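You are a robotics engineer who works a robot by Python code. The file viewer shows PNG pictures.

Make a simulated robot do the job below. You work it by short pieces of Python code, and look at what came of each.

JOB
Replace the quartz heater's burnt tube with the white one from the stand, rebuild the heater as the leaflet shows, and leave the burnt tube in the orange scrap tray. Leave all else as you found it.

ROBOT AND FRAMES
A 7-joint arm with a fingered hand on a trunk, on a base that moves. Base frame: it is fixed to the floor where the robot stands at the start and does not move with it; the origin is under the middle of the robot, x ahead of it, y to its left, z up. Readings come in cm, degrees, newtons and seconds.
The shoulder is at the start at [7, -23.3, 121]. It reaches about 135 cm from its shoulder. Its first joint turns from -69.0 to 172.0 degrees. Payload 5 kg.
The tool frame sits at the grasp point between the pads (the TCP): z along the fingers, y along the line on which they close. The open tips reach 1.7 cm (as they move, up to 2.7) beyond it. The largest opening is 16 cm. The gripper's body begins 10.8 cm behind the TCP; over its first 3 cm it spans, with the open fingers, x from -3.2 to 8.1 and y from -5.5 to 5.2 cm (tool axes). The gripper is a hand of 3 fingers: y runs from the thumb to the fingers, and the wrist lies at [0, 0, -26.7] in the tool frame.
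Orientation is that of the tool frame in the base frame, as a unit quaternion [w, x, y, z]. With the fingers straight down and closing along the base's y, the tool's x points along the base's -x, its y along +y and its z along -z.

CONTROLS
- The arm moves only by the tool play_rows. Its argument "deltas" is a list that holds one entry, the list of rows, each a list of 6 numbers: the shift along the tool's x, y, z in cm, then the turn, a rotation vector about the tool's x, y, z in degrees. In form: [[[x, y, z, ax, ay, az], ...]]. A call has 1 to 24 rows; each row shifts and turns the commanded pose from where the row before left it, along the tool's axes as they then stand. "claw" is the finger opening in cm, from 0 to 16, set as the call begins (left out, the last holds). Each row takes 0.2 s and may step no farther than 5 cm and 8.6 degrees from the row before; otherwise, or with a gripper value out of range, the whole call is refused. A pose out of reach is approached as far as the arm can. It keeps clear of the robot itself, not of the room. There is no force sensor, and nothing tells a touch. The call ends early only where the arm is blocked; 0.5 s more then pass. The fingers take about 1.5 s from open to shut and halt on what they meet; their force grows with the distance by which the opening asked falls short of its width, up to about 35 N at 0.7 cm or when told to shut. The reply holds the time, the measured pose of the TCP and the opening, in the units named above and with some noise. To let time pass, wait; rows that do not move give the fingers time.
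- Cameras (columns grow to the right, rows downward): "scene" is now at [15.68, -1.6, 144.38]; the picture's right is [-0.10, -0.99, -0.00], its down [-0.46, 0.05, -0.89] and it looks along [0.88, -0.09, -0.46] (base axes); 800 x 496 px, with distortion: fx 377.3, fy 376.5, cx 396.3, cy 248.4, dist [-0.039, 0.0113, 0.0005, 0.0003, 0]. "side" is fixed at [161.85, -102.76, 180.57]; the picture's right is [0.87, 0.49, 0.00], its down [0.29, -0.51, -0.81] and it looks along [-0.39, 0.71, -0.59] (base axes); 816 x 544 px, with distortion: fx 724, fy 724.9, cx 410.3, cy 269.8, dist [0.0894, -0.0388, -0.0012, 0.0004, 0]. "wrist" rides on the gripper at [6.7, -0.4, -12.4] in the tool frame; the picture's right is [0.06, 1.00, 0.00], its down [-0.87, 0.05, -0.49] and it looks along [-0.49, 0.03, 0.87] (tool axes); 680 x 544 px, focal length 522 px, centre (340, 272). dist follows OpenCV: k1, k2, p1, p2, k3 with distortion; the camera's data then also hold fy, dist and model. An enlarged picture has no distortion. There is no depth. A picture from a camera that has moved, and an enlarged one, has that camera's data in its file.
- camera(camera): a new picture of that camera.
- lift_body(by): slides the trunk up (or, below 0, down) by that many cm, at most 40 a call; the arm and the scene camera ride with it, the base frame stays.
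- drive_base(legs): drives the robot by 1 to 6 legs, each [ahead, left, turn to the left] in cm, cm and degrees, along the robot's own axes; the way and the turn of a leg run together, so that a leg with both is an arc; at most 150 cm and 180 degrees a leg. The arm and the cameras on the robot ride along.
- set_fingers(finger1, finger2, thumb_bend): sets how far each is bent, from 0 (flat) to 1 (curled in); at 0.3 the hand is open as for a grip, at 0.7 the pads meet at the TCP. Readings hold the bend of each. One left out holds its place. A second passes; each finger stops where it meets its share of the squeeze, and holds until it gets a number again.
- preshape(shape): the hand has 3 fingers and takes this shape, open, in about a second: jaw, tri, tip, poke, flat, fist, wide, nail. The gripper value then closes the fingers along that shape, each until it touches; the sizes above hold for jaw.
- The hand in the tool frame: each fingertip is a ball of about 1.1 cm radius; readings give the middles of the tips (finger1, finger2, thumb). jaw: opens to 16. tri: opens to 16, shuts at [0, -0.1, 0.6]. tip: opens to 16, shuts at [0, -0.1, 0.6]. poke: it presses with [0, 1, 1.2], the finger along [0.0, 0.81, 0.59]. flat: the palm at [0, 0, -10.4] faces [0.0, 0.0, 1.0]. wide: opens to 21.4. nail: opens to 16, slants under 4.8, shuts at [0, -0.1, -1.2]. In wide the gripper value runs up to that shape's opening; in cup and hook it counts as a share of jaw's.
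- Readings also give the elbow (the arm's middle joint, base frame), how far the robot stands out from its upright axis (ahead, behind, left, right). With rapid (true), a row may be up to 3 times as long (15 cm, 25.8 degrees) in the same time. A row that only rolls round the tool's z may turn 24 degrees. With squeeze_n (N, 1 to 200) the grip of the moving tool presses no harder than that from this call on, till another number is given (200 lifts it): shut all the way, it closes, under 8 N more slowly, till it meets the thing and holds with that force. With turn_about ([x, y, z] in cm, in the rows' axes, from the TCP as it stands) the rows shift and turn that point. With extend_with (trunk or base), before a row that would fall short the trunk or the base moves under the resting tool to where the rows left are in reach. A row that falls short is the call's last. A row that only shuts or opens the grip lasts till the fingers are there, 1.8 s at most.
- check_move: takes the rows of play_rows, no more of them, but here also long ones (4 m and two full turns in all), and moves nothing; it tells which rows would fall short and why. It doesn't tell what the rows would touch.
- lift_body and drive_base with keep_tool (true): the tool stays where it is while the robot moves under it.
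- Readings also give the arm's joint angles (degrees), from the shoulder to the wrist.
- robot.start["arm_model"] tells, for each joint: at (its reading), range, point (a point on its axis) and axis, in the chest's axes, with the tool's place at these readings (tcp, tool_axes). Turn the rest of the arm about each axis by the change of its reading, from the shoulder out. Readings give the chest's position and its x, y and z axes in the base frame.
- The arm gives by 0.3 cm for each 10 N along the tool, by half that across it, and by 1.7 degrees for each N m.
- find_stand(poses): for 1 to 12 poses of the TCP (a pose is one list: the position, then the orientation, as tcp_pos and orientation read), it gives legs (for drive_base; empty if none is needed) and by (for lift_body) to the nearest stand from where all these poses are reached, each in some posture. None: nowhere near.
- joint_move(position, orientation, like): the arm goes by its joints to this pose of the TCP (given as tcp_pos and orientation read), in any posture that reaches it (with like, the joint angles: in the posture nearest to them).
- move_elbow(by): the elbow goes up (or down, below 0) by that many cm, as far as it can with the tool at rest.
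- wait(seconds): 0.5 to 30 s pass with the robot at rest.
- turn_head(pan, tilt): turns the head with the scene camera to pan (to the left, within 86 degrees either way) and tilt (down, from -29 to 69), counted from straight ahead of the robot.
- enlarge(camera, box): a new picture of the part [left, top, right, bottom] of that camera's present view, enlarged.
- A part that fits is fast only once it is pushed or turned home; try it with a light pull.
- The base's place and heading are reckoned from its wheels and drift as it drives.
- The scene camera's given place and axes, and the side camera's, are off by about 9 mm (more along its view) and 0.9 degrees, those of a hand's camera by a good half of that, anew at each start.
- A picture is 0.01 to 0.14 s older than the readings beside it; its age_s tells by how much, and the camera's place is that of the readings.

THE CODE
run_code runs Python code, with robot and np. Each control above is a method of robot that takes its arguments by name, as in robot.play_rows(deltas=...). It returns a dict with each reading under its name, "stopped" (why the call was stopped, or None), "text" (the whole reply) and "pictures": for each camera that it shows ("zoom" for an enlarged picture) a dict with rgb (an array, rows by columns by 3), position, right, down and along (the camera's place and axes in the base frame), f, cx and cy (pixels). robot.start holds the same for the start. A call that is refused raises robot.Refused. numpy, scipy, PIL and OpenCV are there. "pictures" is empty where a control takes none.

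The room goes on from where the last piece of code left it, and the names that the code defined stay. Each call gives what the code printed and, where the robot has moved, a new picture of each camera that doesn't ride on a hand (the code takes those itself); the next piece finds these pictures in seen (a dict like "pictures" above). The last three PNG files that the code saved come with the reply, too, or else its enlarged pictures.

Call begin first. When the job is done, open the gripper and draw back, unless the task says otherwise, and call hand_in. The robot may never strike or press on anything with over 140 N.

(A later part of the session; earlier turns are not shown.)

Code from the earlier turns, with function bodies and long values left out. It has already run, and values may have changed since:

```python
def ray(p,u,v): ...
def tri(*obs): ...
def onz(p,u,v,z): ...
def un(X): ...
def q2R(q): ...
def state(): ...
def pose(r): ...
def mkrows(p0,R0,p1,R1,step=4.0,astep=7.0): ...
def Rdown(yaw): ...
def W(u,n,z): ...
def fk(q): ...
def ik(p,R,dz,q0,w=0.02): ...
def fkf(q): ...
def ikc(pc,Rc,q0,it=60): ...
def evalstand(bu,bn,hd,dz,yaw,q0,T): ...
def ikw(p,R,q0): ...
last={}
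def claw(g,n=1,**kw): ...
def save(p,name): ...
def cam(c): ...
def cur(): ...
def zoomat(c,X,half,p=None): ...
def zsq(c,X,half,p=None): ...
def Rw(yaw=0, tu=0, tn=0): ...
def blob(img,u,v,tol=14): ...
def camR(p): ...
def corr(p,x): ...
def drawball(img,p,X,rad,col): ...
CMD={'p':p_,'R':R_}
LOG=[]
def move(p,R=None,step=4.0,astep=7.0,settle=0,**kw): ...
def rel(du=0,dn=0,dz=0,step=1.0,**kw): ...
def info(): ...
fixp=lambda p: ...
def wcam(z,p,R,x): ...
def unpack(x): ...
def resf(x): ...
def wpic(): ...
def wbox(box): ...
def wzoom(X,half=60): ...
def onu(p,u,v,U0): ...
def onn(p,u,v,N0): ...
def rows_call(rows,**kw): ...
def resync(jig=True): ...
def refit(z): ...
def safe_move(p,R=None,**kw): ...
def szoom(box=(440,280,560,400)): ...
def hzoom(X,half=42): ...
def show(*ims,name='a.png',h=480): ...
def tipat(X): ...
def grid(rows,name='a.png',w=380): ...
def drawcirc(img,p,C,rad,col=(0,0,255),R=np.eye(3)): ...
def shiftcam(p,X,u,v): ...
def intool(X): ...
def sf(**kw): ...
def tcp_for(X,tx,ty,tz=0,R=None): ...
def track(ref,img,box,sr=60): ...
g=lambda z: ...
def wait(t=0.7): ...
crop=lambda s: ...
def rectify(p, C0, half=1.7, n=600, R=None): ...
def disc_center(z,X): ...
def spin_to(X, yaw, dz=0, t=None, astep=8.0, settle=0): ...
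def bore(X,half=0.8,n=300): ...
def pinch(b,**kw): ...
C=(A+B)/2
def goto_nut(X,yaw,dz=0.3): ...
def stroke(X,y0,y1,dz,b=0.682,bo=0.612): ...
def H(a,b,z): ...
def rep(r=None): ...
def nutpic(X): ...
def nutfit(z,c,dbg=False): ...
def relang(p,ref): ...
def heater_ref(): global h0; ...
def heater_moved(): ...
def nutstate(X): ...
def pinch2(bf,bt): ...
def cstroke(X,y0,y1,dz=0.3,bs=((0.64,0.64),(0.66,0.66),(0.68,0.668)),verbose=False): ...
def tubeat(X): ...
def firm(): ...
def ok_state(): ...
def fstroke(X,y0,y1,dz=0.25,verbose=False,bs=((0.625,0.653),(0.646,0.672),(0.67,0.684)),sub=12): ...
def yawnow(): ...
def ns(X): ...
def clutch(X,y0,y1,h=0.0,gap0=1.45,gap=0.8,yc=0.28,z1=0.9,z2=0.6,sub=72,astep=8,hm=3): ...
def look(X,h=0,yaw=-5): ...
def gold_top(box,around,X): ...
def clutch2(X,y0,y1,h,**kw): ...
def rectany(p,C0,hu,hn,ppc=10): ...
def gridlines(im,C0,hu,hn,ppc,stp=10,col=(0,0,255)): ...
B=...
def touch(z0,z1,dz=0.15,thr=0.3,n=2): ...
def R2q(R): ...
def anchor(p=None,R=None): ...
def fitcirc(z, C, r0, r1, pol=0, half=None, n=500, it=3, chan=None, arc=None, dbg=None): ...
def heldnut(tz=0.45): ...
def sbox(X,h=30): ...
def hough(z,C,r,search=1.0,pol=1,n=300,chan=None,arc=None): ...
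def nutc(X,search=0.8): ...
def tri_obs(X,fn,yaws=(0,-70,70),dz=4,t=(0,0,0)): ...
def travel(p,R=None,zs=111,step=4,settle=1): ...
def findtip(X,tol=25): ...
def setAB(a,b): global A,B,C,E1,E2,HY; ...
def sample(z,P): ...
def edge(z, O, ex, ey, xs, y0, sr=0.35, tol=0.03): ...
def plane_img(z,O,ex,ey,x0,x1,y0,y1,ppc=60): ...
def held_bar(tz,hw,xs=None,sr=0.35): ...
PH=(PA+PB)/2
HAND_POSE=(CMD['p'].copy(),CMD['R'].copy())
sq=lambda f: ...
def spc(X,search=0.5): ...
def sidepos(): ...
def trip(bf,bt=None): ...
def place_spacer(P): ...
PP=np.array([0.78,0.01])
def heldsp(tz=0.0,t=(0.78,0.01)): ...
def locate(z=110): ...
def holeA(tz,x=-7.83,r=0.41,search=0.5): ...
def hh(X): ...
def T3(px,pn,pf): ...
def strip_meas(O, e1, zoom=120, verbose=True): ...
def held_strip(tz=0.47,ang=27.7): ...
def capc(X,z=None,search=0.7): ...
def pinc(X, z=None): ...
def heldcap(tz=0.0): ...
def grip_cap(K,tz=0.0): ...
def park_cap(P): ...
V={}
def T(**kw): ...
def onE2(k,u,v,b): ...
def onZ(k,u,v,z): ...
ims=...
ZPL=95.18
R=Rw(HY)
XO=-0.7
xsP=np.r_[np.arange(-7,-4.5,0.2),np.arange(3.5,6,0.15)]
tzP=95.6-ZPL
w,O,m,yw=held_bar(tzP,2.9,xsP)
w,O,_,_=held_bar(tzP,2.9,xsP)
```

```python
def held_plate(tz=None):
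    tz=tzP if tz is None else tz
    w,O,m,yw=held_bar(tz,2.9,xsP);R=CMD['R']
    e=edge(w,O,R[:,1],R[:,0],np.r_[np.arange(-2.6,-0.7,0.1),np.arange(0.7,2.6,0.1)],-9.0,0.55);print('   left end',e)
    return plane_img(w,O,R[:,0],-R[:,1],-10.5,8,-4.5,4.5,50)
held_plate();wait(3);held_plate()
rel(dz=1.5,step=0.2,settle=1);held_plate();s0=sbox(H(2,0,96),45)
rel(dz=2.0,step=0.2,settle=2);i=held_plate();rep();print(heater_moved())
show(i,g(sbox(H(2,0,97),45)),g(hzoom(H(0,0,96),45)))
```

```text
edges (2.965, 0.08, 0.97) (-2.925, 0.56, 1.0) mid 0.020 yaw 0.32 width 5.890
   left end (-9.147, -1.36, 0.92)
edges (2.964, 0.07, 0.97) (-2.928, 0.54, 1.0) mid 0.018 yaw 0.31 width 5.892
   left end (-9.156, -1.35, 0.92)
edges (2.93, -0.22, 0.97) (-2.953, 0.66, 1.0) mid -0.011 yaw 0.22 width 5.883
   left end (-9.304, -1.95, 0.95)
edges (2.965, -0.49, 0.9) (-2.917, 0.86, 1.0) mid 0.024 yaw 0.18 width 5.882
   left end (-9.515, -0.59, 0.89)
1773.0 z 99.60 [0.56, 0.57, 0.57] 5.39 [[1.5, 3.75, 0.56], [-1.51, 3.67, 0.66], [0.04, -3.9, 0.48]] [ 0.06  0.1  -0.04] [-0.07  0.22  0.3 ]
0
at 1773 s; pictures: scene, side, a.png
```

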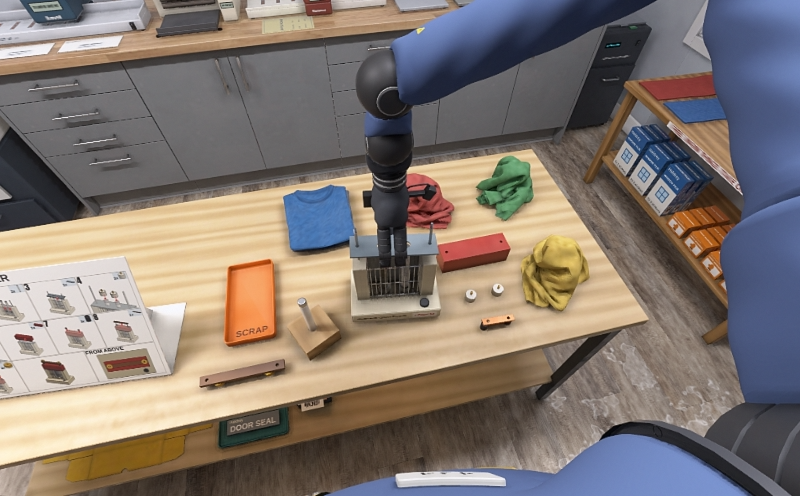

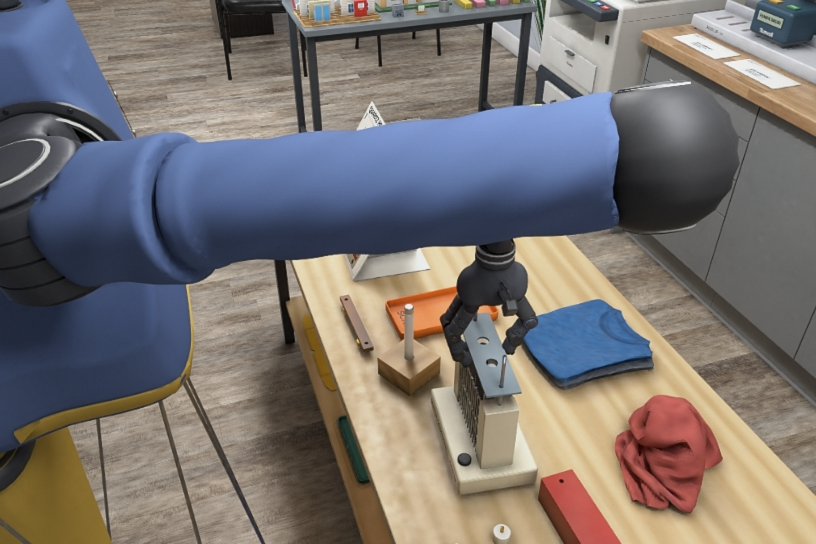

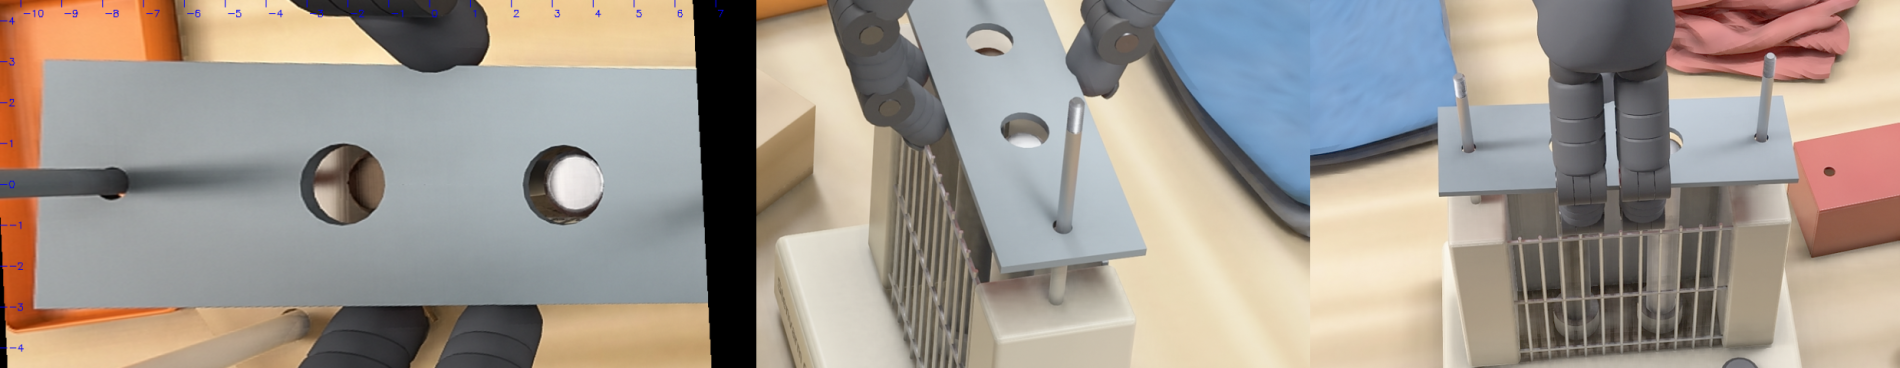

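```python
rel(dz=-1.4,step=0.15,settle=2);rep();i=held_plate();s0=sbox(H(2,0,97),45)
rel(dz=-2.0,step=0.2,settle=1);held_plate();rel(dz=-0.6,step=0.1,settle=2);rep();held_plate()
claw(5.7,2);claw(6.6,2);print(heater_moved());held_plate()
move(H(0,-0.05,95.6),Rw(HY),step=0.4,settle=2);i2=held_plate()
show(g(s0),i2,g(sbox(H(2,0,96),45)))
```

```text
1775.9 z 98.20 [0.56, 0.57, 0.56] 5.47 [[1.5, 3.75, 0.56], [-1.46, 3.79, 0.58], [0.04, -3.9, 0.48]] [-0.08 -0.07  0.08] [-0.07  0.22  0.3 ]
edges (2.952, -0.94, 0.97) (-2.93, 1.05, 1.0) mid 0.011 yaw 0.06 width 5.882
   left end (-8.031, -36.51, 0.18)
edges (2.873, 0.29, 0.93) (-2.814, 0.25, 1.0) mid 0.030 yaw 0.27 width 5.687
   left end (-8.535, -12.44, 0.42)
1780.1 z 95.60 [0.57, 0.57, 0.57] 5.24 [[1.47, 3.7, 0.73], [-1.48, 3.61, 0.6], [-0.04, -3.86, 0.54]] [-0.01  0.01 -0.07] [0.08 0.14 0.3 ]
edges (2.987, 0.23, 1.0) (-2.94, 0.23, 1.0) mid 0.024 yaw 0.23 width 5.927
   left end (-9.047, -4.31, 0.89)
0
edges (2.93, 0.23, 1.0) (-2.927, 0.24, 1.0) mid 0.002 yaw 0.23 width 5.857
   left end (-8.856, -0.22, 0.89)
edges (2.932, -0.22, 1.0) (-2.919, -0.27, 1.0) mid 0.006 yaw -0.24 width 5.851
   left end (-9.52, -0.01, 1.0)
at 1783 s; pictures: scene, side, a.png
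```

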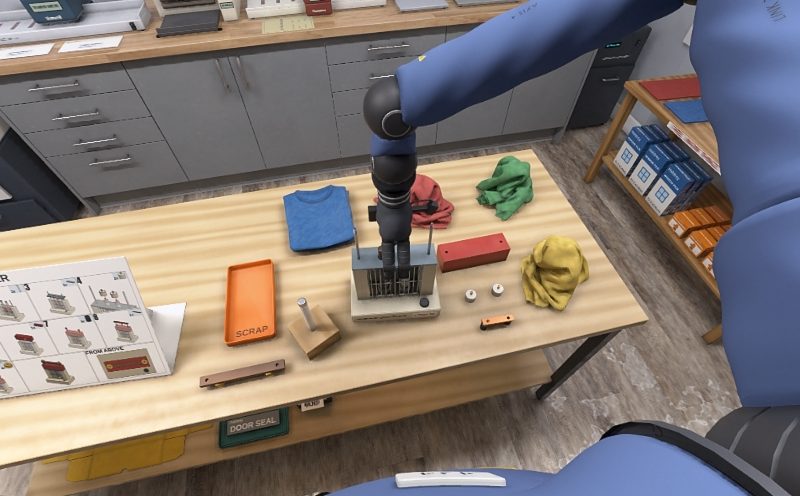

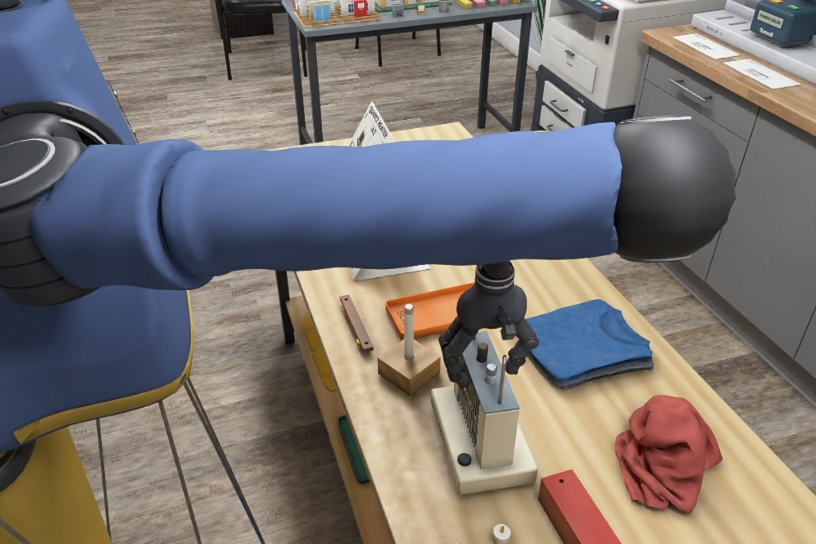

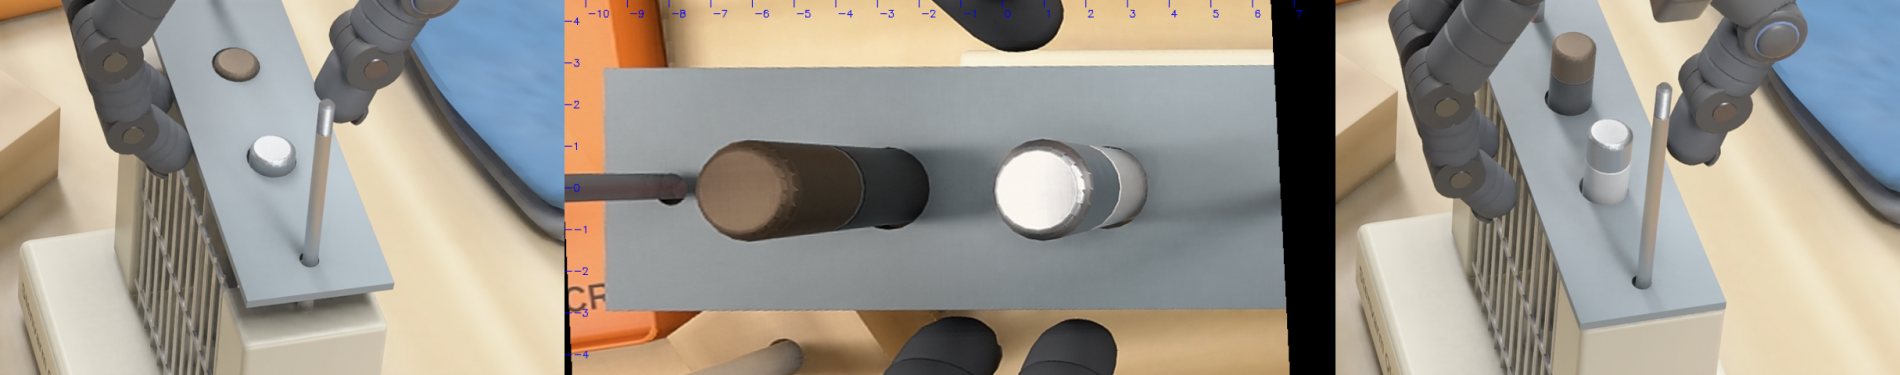

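```python
def held_plate(tz=None,x0=-9.45):
    tz=tzP if tz is None else tz
    w,O,m,yw=held_bar(tz,2.9,xsP);R=CMD['R']
    e=edge(w,O,R[:,1],R[:,0],np.r_[np.arange(-2.6,-0.7,0.1),np.arange(0.7,2.6,0.1)],x0,0.4);print('   left end',e)
    return plane_img(w,O,R[:,0],-R[:,1],-10.5,8,-4.5,4.5,50)
for gp in (5.95,5.6,5.2):
    claw(gp,3);rep()
held_plate()
rel(dz=0.5,step=0.1,settle=2);held_plate()
rel(dz=1.5,step=0.2,settle=1);held_plate()
rel(dz=2.0,step=0.2,settle=2);i=held_plate();rep();print(heater_moved())
show(i,g(sbox(H(2,0,97),45)),g(hzoom(H(0,0,96),45)))
```

```text
1784.1 z 95.60 [0.55, 0.55, 0.55] 5.97 [[1.52, 4.12, 0.59], [-1.5, 3.99, 0.64], [-0.04, -4.17, 0.49]] [ 0.   -0.03  0.04] [-0.07  0.22 -0.06]
1784.9 z 95.60 [0.56, 0.56, 0.55] 5.74 [[1.47, 3.9, 0.63], [-1.5, 3.91, 0.71], [-0.02, -4.07, 0.48]] [-0.   -0.05  0.04] [-0.07  0.22 -0.06]
1786.2 z 95.60 [0.57, 0.57, 0.56] 5.38 [[1.51, 3.7, 0.6], [-1.53, 3.68, 0.58], [-0.01, -3.9, 0.33]] [-0.01 -0.04  0.02] [-0.07  0.22 -0.06]
edges (2.908, -0.0, 1.0) (-2.96, -0.05, 1.0) mid -0.026 yaw -0.03 width 5.868
   left end (-9.579, -0.18, 0.95)
edges (2.898, -0.06, 0.97) (-2.96, -0.03, 1.0) mid -0.031 yaw -0.04 width 5.858
   left end (-9.573, -0.83, 0.92)
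edges (2.887, -0.18, 0.9) (-2.963, -0.13, 1.0) mid -0.038 yaw -0.15 width 5.850
   left end (-9.577, -1.25, 0.92)
edges (2.885, -0.26, 0.87) (-2.971, -0.13, 1.0) mid -0.043 yaw -0.20 width 5.856
   left end (-9.661, -1.2, 1.0)
1793.3 z 99.60 [0.57, 0.57, 0.56] 5.33 [[1.51, 3.7, 0.6], [-1.47, 3.66, 0.7], [0.07, -3.97, 0.5]] [-0.08  0.05 -0.04] [-0.07  0.22 -0.06]
0
at 1793 s; pictures: scene, side, a.png
```

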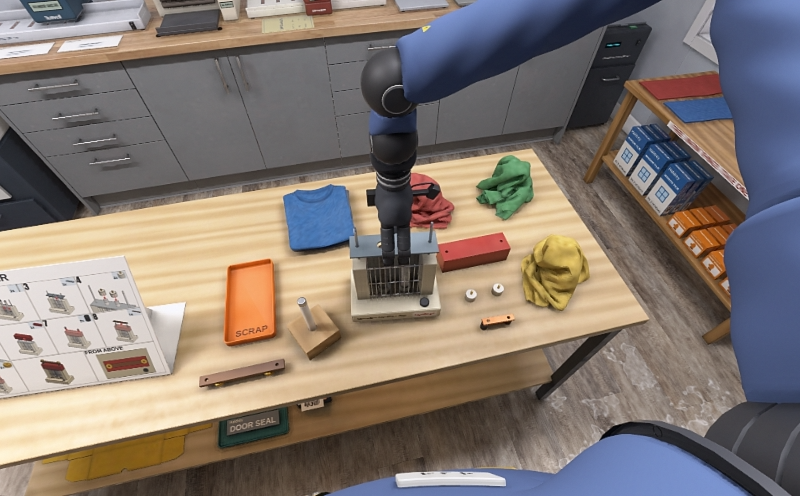

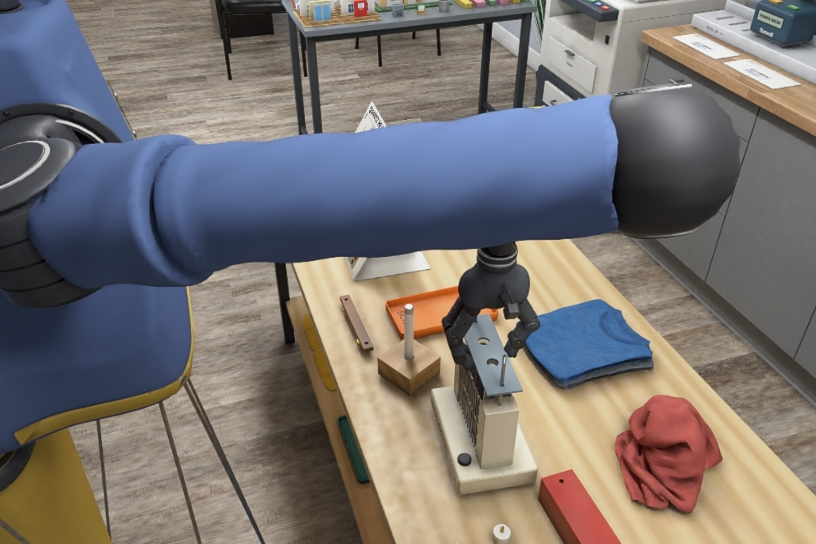

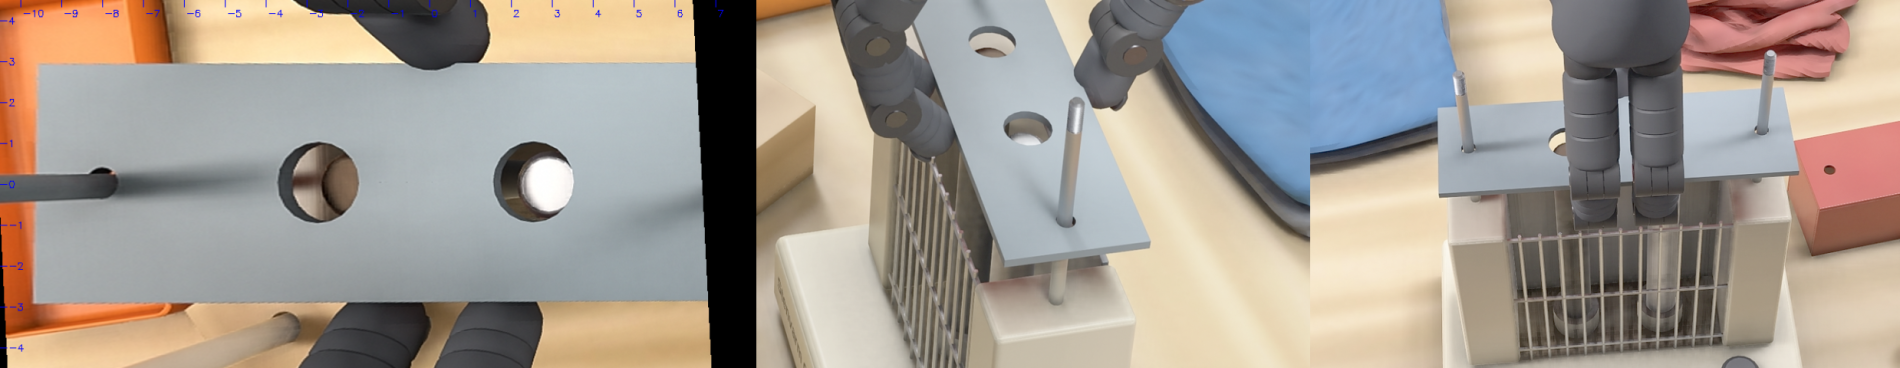

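```python
move(CMD['p']-0.08*E2,settle=1)
rel(dz=3,step=0.3,settle=1);held_plate()
rel(dz=2.5,step=0.3,settle=1);held_plate()
rel(dz=2.5,step=0.3,settle=2);i=held_plate();rep();print(heater_moved());wait(2);held_plate()
show(i,g(sbox(H(2,0,102),55)),g(hzoom(H(0,0,99),55)))
```

```text
edges (2.863, -0.22, 0.87) (-2.988, -0.01, 1.0) mid -0.062 yaw -0.12 width 5.851
   left end (-9.677, -1.71, 0.87)
edges (2.862, -0.22, 1.0) (-2.99, -0.01, 1.0) mid -0.064 yaw -0.12 width 5.852
   left end (-9.674, -1.81, 1.0)
edges (2.91, -0.24, 1.0) (-2.948, -0.02, 1.0) mid -0.019 yaw -0.13 width 5.858
   left end (-9.688, -1.38, 0.92)
1800.9 z 107.60 [0.57, 0.57, 0.57] 5.32 [[1.45, 3.67, 0.74], [-1.57, 3.74, 0.76], [0.07, -3.97, 0.5]] [0.1  0.05 0.05] [-0.07  0.22 -0.06]
0
edges (2.892, -0.22, 1.0) (-2.961, 0.0, 1.0) mid -0.034 yaw -0.11 width 5.853
   left end (-9.684, -1.6, 0.95)
at 1803 s; pictures: scene, side, a.png
```

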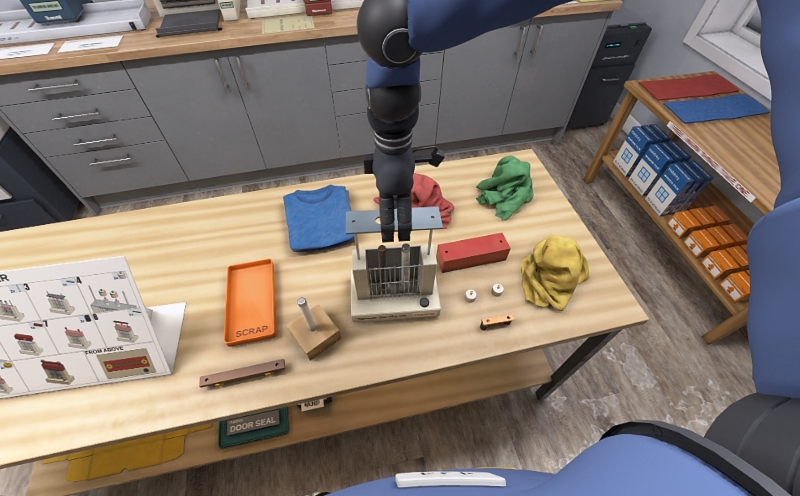

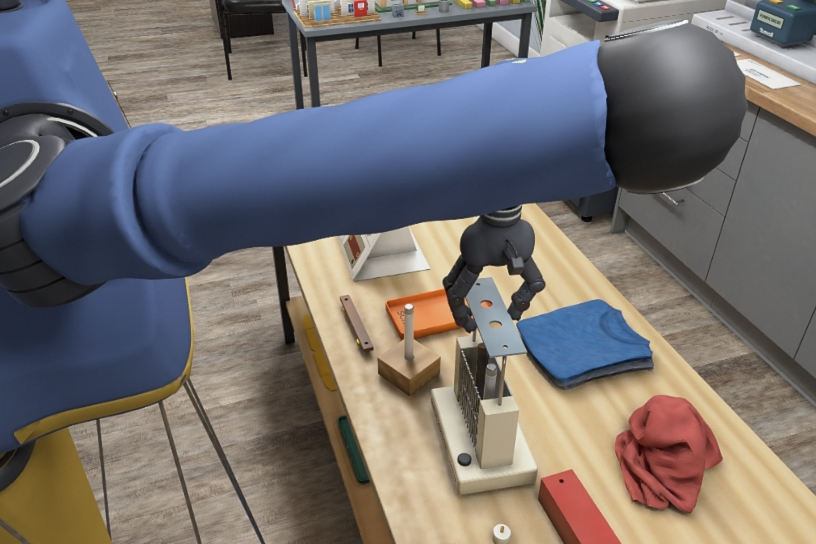

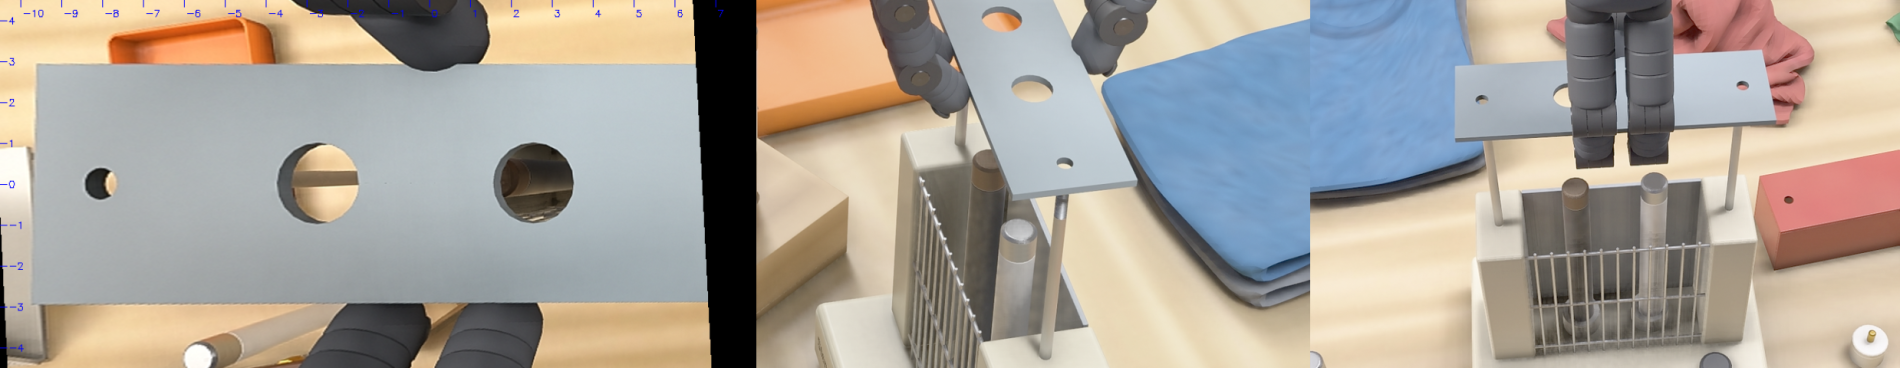

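```python
move(np.r_[CMD['p'][:2],109.5],step=1)
R=HAND_POSE[1];p=HAND_POSE[0]+R[:,1]*(-0.03)
safe_move(np.r_[p[:2],109.5],R,step=2.5);held_plate();safe_move(np.r_[p[:2],82.5],R,step=2.5,settle=2);i1=held_plate();rep()
move(np.r_[p[:2],80.6],step=0.6,settle=2);i2=held_plate()
show(i2,g(sbox(PH,45)),g(hzoom(PH,45)))
```

```text
edges (2.885, -0.21, 0.87) (-2.972, 0.04, 0.7) mid -0.044 yaw -0.08 width 5.857
   left end (-9.687, -1.7, 0.95)
edges (2.881, -0.33, 1.0) (-2.969, 0.08, 1.0) mid -0.044 yaw -0.12 width 5.850
   left end (-9.702, -1.97, 1.0)
1810.9 z 82.50 [0.57, 0.57, 0.57] 5.31 [[1.45, 3.67, 0.74], [-1.57, 3.74, 0.76], [0.07, -3.97, 0.5]] [-0.09 -0.26  0.1 ] [-0.08  0.21 -0.18]
edges (2.883, -0.29, 1.0) (-2.968, 0.09, 1.0) mid -0.042 yaw -0.10 width 5.851
   left end (-9.703, -2.0, 1.0)
at 1812 s; pictures: scene, side, a.png
```

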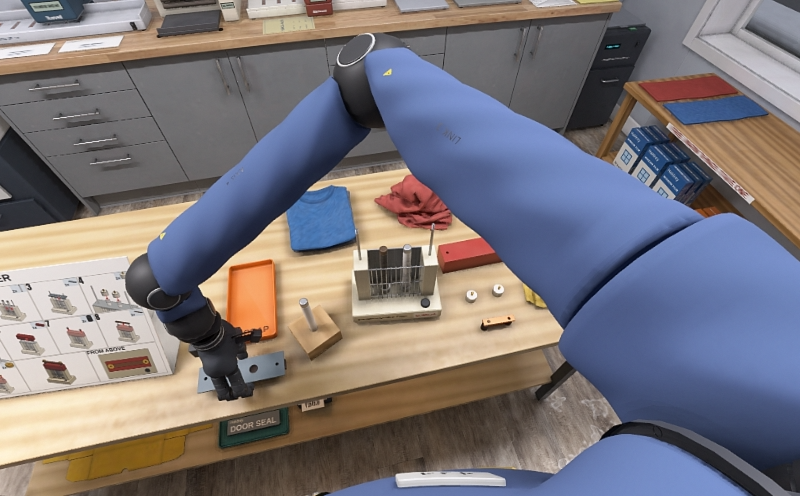

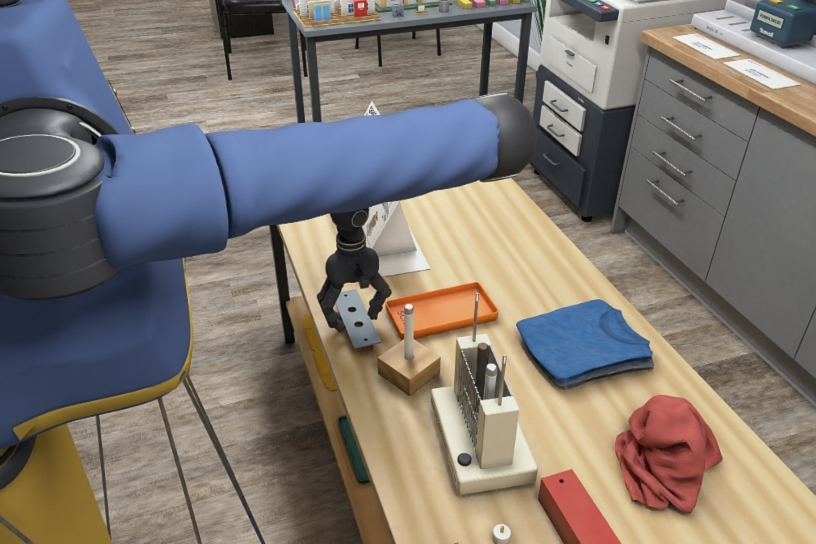

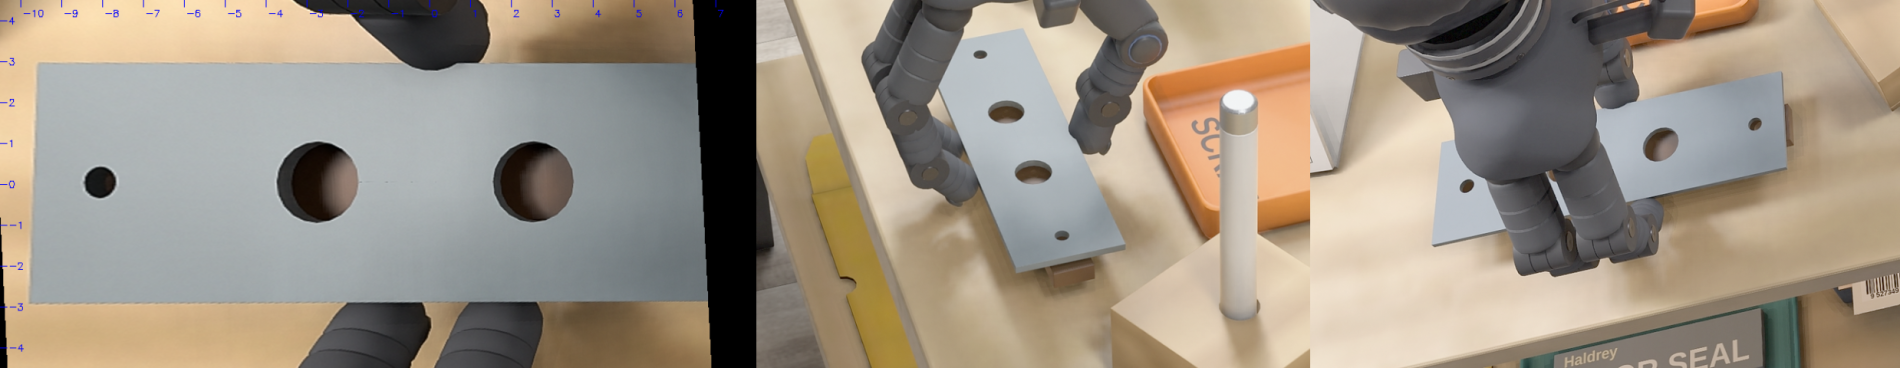

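```python
def bias(n=6):
    e=[]
    for k in range(n):
        rel(dz=0.25*(1 if k%2==0 else -1),settle=1);e.append(LOG[-1][:3])
    m=np.mean(e,0);print('bias',un(m),np.std(e,0));return m
b=bias();p2=p-b*[1,1,0]
move(np.r_[p2[:2],80.6]);move(np.r_[p2[:2],80.05],step=0.12,settle=2);rep();held_plate()
claw(5.65,2);claw(6.1,2);claw(7.0,2);PLATE_POSE=(CMD['p'].copy(),CMD['R'].copy());i=held_plate(80.05-79.69)
rel(dz=4,step=0.8,settle=1)
show(i,g(sbox(PH,45)),g(hzoom(PH,45)))
```

```text
bias [-0.04 -0.11  0.07] [0.04 0.05 0.05]
1817.7 z 80.05 [0.57, 0.57, 0.57] 5.31 [[1.45, 3.67, 0.74], [-1.57, 3.74, 0.76], [0.07, -3.97, 0.5]] [ 0.01 -0.09  0.04] [-0.08  0.21 -0.18]
edges (2.886, -0.22, 1.0) (-2.969, 0.04, 1.0) mid -0.041 yaw -0.09 width 5.855
   left end (-9.653, -2.04, 1.0)
edges (2.836, -0.04, 1.0) (-2.926, -0.05, 1.0) mid -0.045 yaw -0.04 width 5.762
   left end (-9.293, -0.03, 1.0)
at 1821 s; pictures: scene, side, a.png
```

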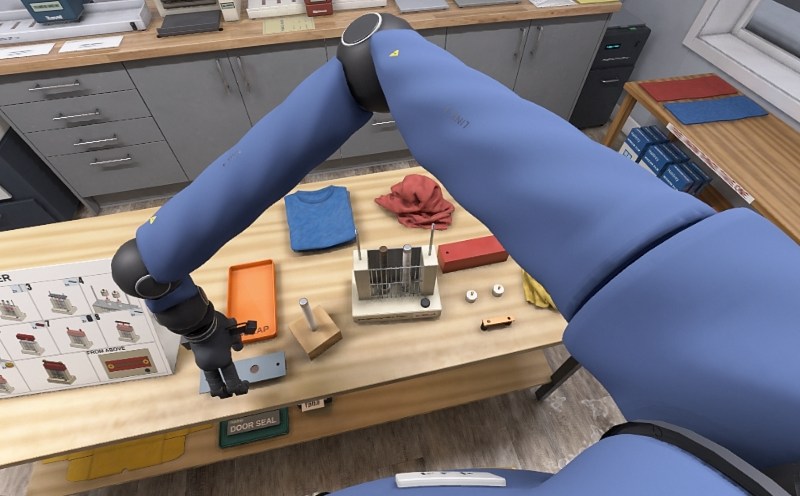

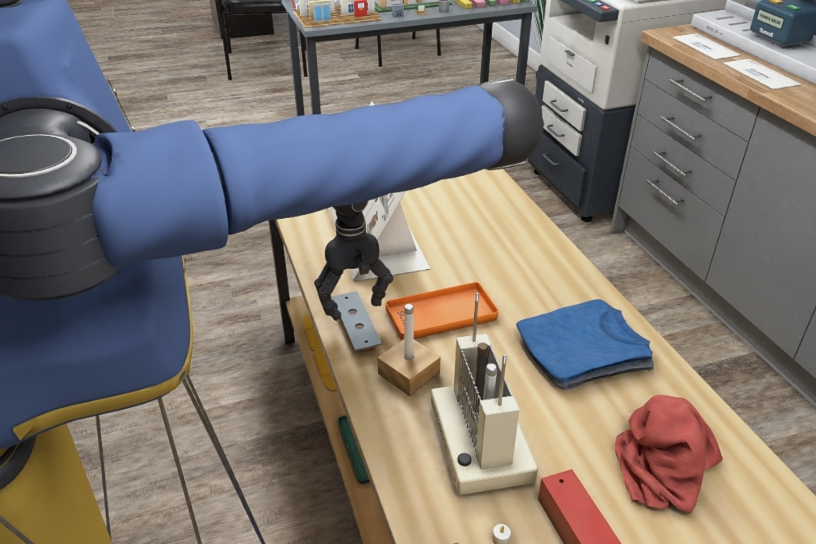

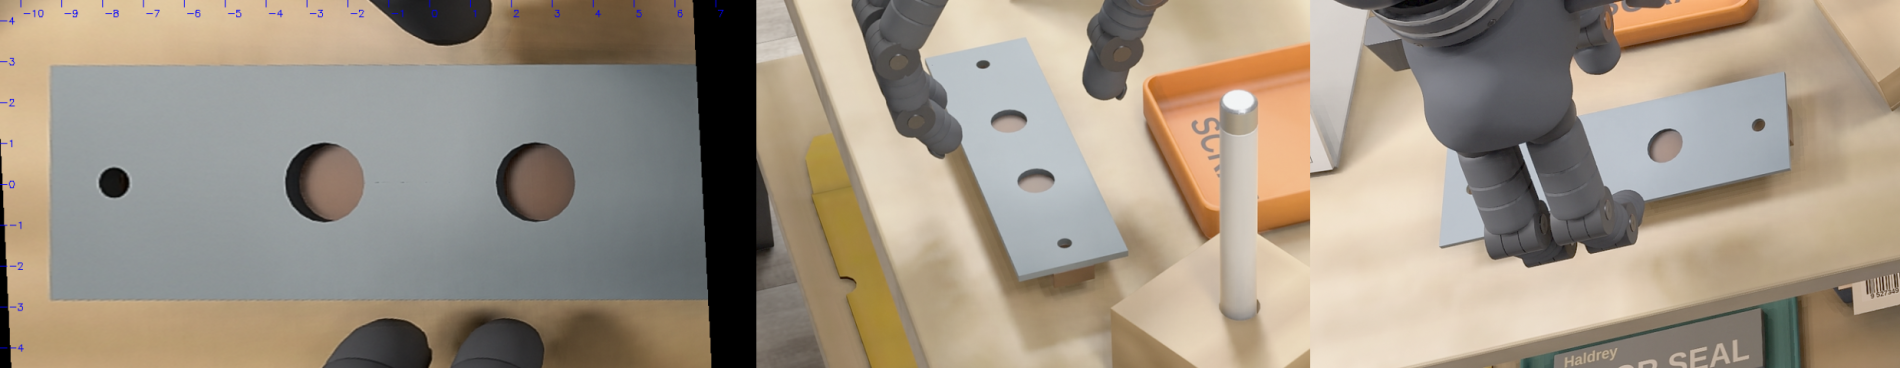

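```python
move(np.r_[CMD['p'][:2],90],step=2);claw(2.1,3)
V={}
move(W(74.5,74,90),Rw(0),settle=2);V['a']=wpic()
move(W(74.5,86,90),Rw(0),settle=2);V['b']=wpic()
move(W(74.5,80,81),settle=1);o=touch(79.8,78.6);print(o);move(W(74.5,80,90),step=3)
ims=[gridlines(rectany(V[k],W(74.5,80,zz),9,14,30),W(74.5,80,zz),9,14,30,2) for zz in (79.0,) for k in 'ab']
show(*ims,h=840)
```

```text
[(79.8, 0.03), (79.65, -0.0), (79.5, -0.01), (79.35, 0.05), (79.2, 0.07), (79.05, 0.18), (78.9, 0.34)]
at 1835 s; pictures: scene, side, a.png
```

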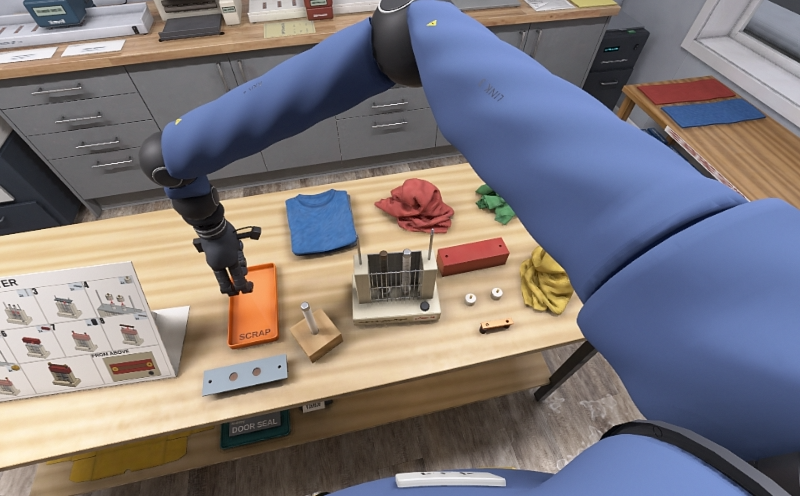

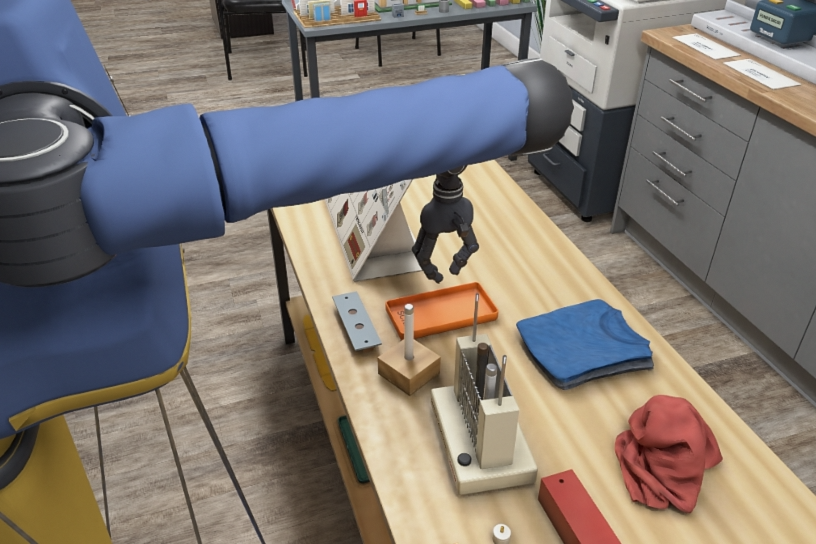

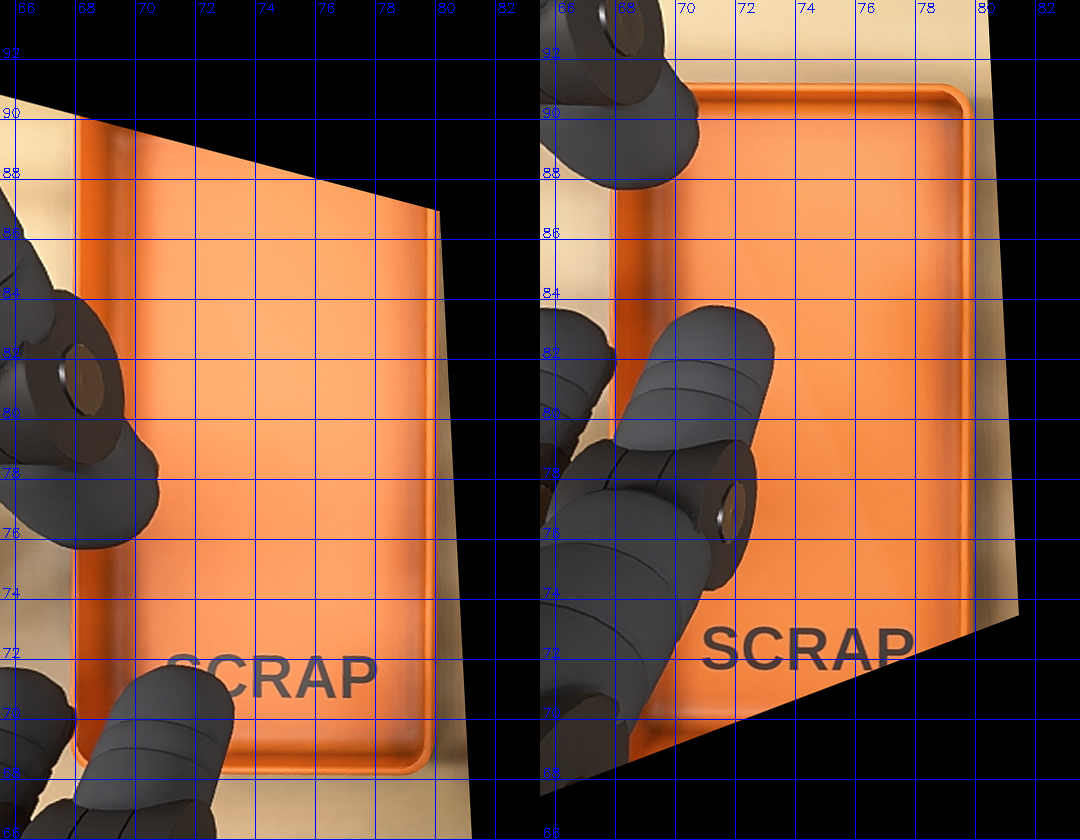

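```python
R=Rw(HY);travel(H(4.3,0,111),R);claw(8,4);anchor();locate()
ZTU=98.12
def topc(X,search=0.6,z=None):
    # round end of an upright tube; X = guess of the middle of its top face
    z=wzoom(X,60) if z is None else z;last['z']=z
    d=un(X-z['position']);a0=np.degrees(np.arctan2(d[1],d[0]));arc=a0+np.arange(-95,96,3.)
    Xs=X-[0,0,0.22];c=hough(z,Xs,0.9,search,0,chan=sq,arc=arc)
    c,r,q,im=fitcirc(z,c,0.78,1.02,pol=0,half=1.7,arc=arc)
    f=fitcirc(z,np.r_[c[:2],X[2]],0.55,0.8,pol=0,half=1.7)
    return np.r_[c[:2],X[2]],r,q,f[3],f[0],f[1],f[2]
move(H(0,0,108.5),R,settle=2);ims=[]
for s in (-2.62,2.62):
    c=topc(H(s,-0.05,ZTU));print(hh(c[0]),c[1:3],hh(c[4]),c[5:]);ims.append(c[3])
show(*ims,g(wzoom(H(0,0,90),150)))
```

```text
anchor [0.08 0.03 0.03] [-0.11 -0.03 -0.06] [113.0, 37.2, -114.3, 124.9, -71.7, 9.1, 2.6]
A [102.58  74.4  105.46] B [118.02  72.2  105.46] yaw -8.09 len 15.59
[-2.7  -0.1  98.12] (0.905, 0.73) [-2.69 -0.08 98.12] (0.788, 0.62)
[ 2.5  -0.02 98.12] (0.817, 0.95) [ 2.52 -0.1  98.12] (0.707, 0.66)
at 1847 s; pictures: scene, side, a.png
```

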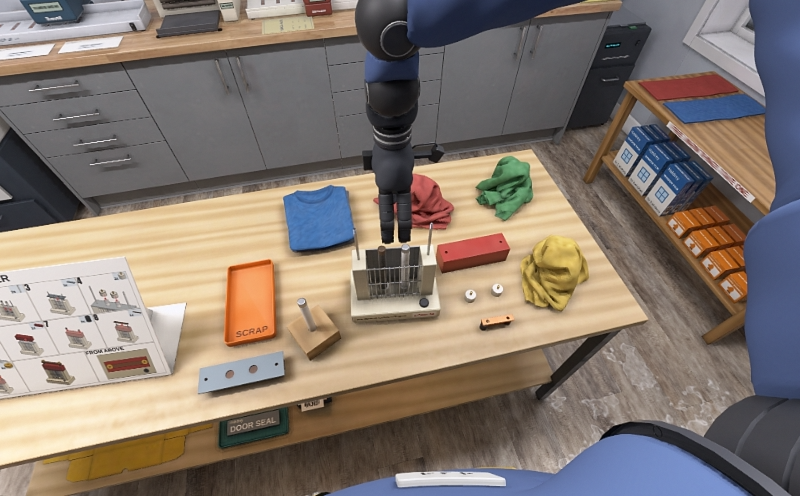

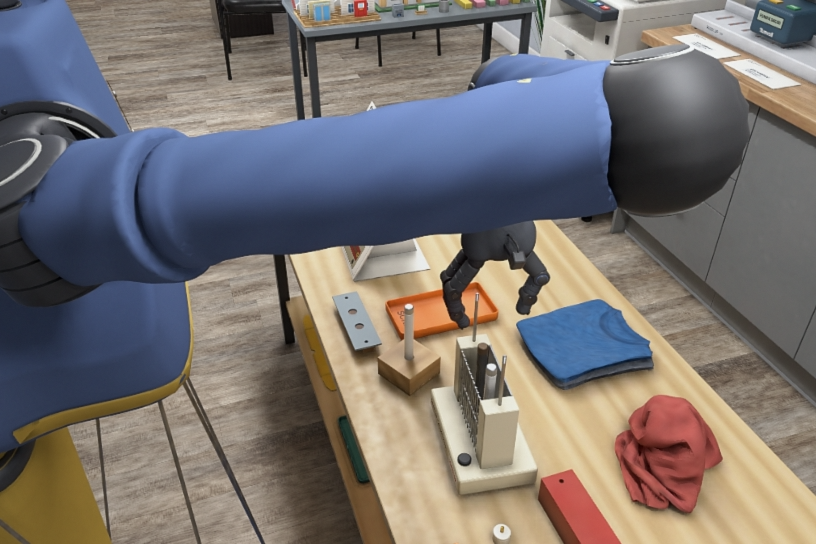

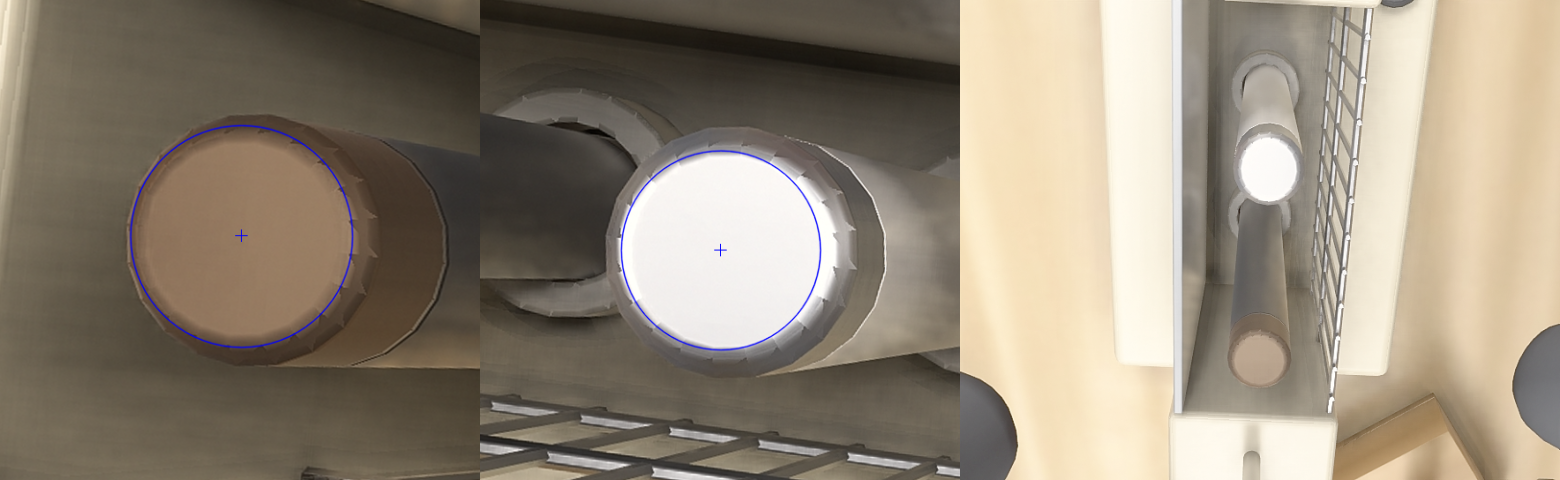

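```python
TA=H(-2.68,-0.09,ZTU);R=Rw(HY)
def heldtube(tz=-0.3):
    X=CMD['p']+CMD['R']@np.array([0.78,0.0,tz]);c=topc(X,0.4);print('tube in tool',intool(c[0]),c[1:3],intool(c[4]),c[5:]);return c
move(tcp_for(TA,*PP,10,R),R);sf(finger1=0.63,thumb_bend=0.63,finger2=0.57)
move(tcp_for(TA,*PP,3,R),step=1.5,settle=2);c=topc(TA);print(hh(c[0]),hh(c[4]));TA=(c[0]+c[4])/2
move(tcp_for(TA,*PP,-0.3,R),step=0.7,settle=2);c=heldtube();heater_ref();i0=c[3]
d=intool((c[0]+c[4])/2)[:2]-PP;print(d)
if np.abs(d).max()>0.04 and np.abs(d).max()<0.25: move(CMD['p']+R[:,:2]@d,settle=2);c=heldtube()
TUBE_POSE=(CMD['p'].copy(),CMD['R'].copy())
for bb in (0.655,0.668,0.677):
    sf(finger1=bb,thumb_bend=bb)
c=heldtube();i1=c[3]
rel(dz=1.0,step=0.15,settle=2);rep();c=heldtube();print(heater_moved())
show(i0,i1,c[3],g(sbox(TA,30)))
```

```text
{'finger1': 0.63, 'thumb_bend': 0.63, 'finger2': 0.57} 1850.1 [0.63, 0.56, 0.63] [[1.48, 2.46, 0.61], [-1.55, 3.94, 0.59], [0.03, -2.61, 0.51]] err [-0.07  0.11  0.02]
[-2.61 -0.04 98.12] [-2.59 -0.02 98.12]
tube in tool [ 0.59  0.14 -0.3 ] (0.852, 0.72) [ 0.63  0.09 -0.3 ] (0.752, 0.72)
[-0.17  0.1 ]
tube in tool [ 0.84 -0.03 -0.3 ] (0.925, 0.77) [ 0.8  -0.04 -0.3 ] (0.76, 0.74)
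{'finger1': 0.655, 'thumb_bend': 0.655} 1854.7 [0.65, 0.56, 0.65] [[1.55, 2.04, 0.58], [-1.55, 3.94, 0.59], [0.07, -2.19, 0.51]] err [-0.05 -0.05 -0.16]
{'finger1': 0.668, 'thumb_bend': 0.668} 1855.6 [0.66, 0.56, 0.66] [[1.51, 1.9, 0.64], [-1.55, 3.94, 0.59], [-0.02, -1.98, 0.44]] err [-0.05 -0.05 -0.16]
{'finger1': 0.677, 'thumb_bend': 0.677} 1856.9 [0.67, 0.56, 0.67] [[1.42, 1.61, 0.74], [-1.55, 3.94, 0.59], [0.06, -1.85, 0.48]] err [-0.05 -0.05 -0.14]
tube in tool [ 0.85 -0.15 -0.3 ] (0.919, 0.73) [ 0.82 -0.14 -0.3 ] (0.754, 0.8)
1858.9 z 98.82 [0.67, 0.56, 0.67] 2.25 [[1.49, 1.85, 0.52], [-1.55, 3.94, 0.59], [-0.08, -1.67, 0.42]] [ 0.07 -0.03 -0.06] [-0.11 -0.03 -0.27]
tube in tool [ 0.83  0.04 -0.3 ] (0.931, 0.73) [ 0.79  0.04 -0.3 ] (0.76, 0.79)
0
at 1859 s; pictures: scene, side, a.png
```

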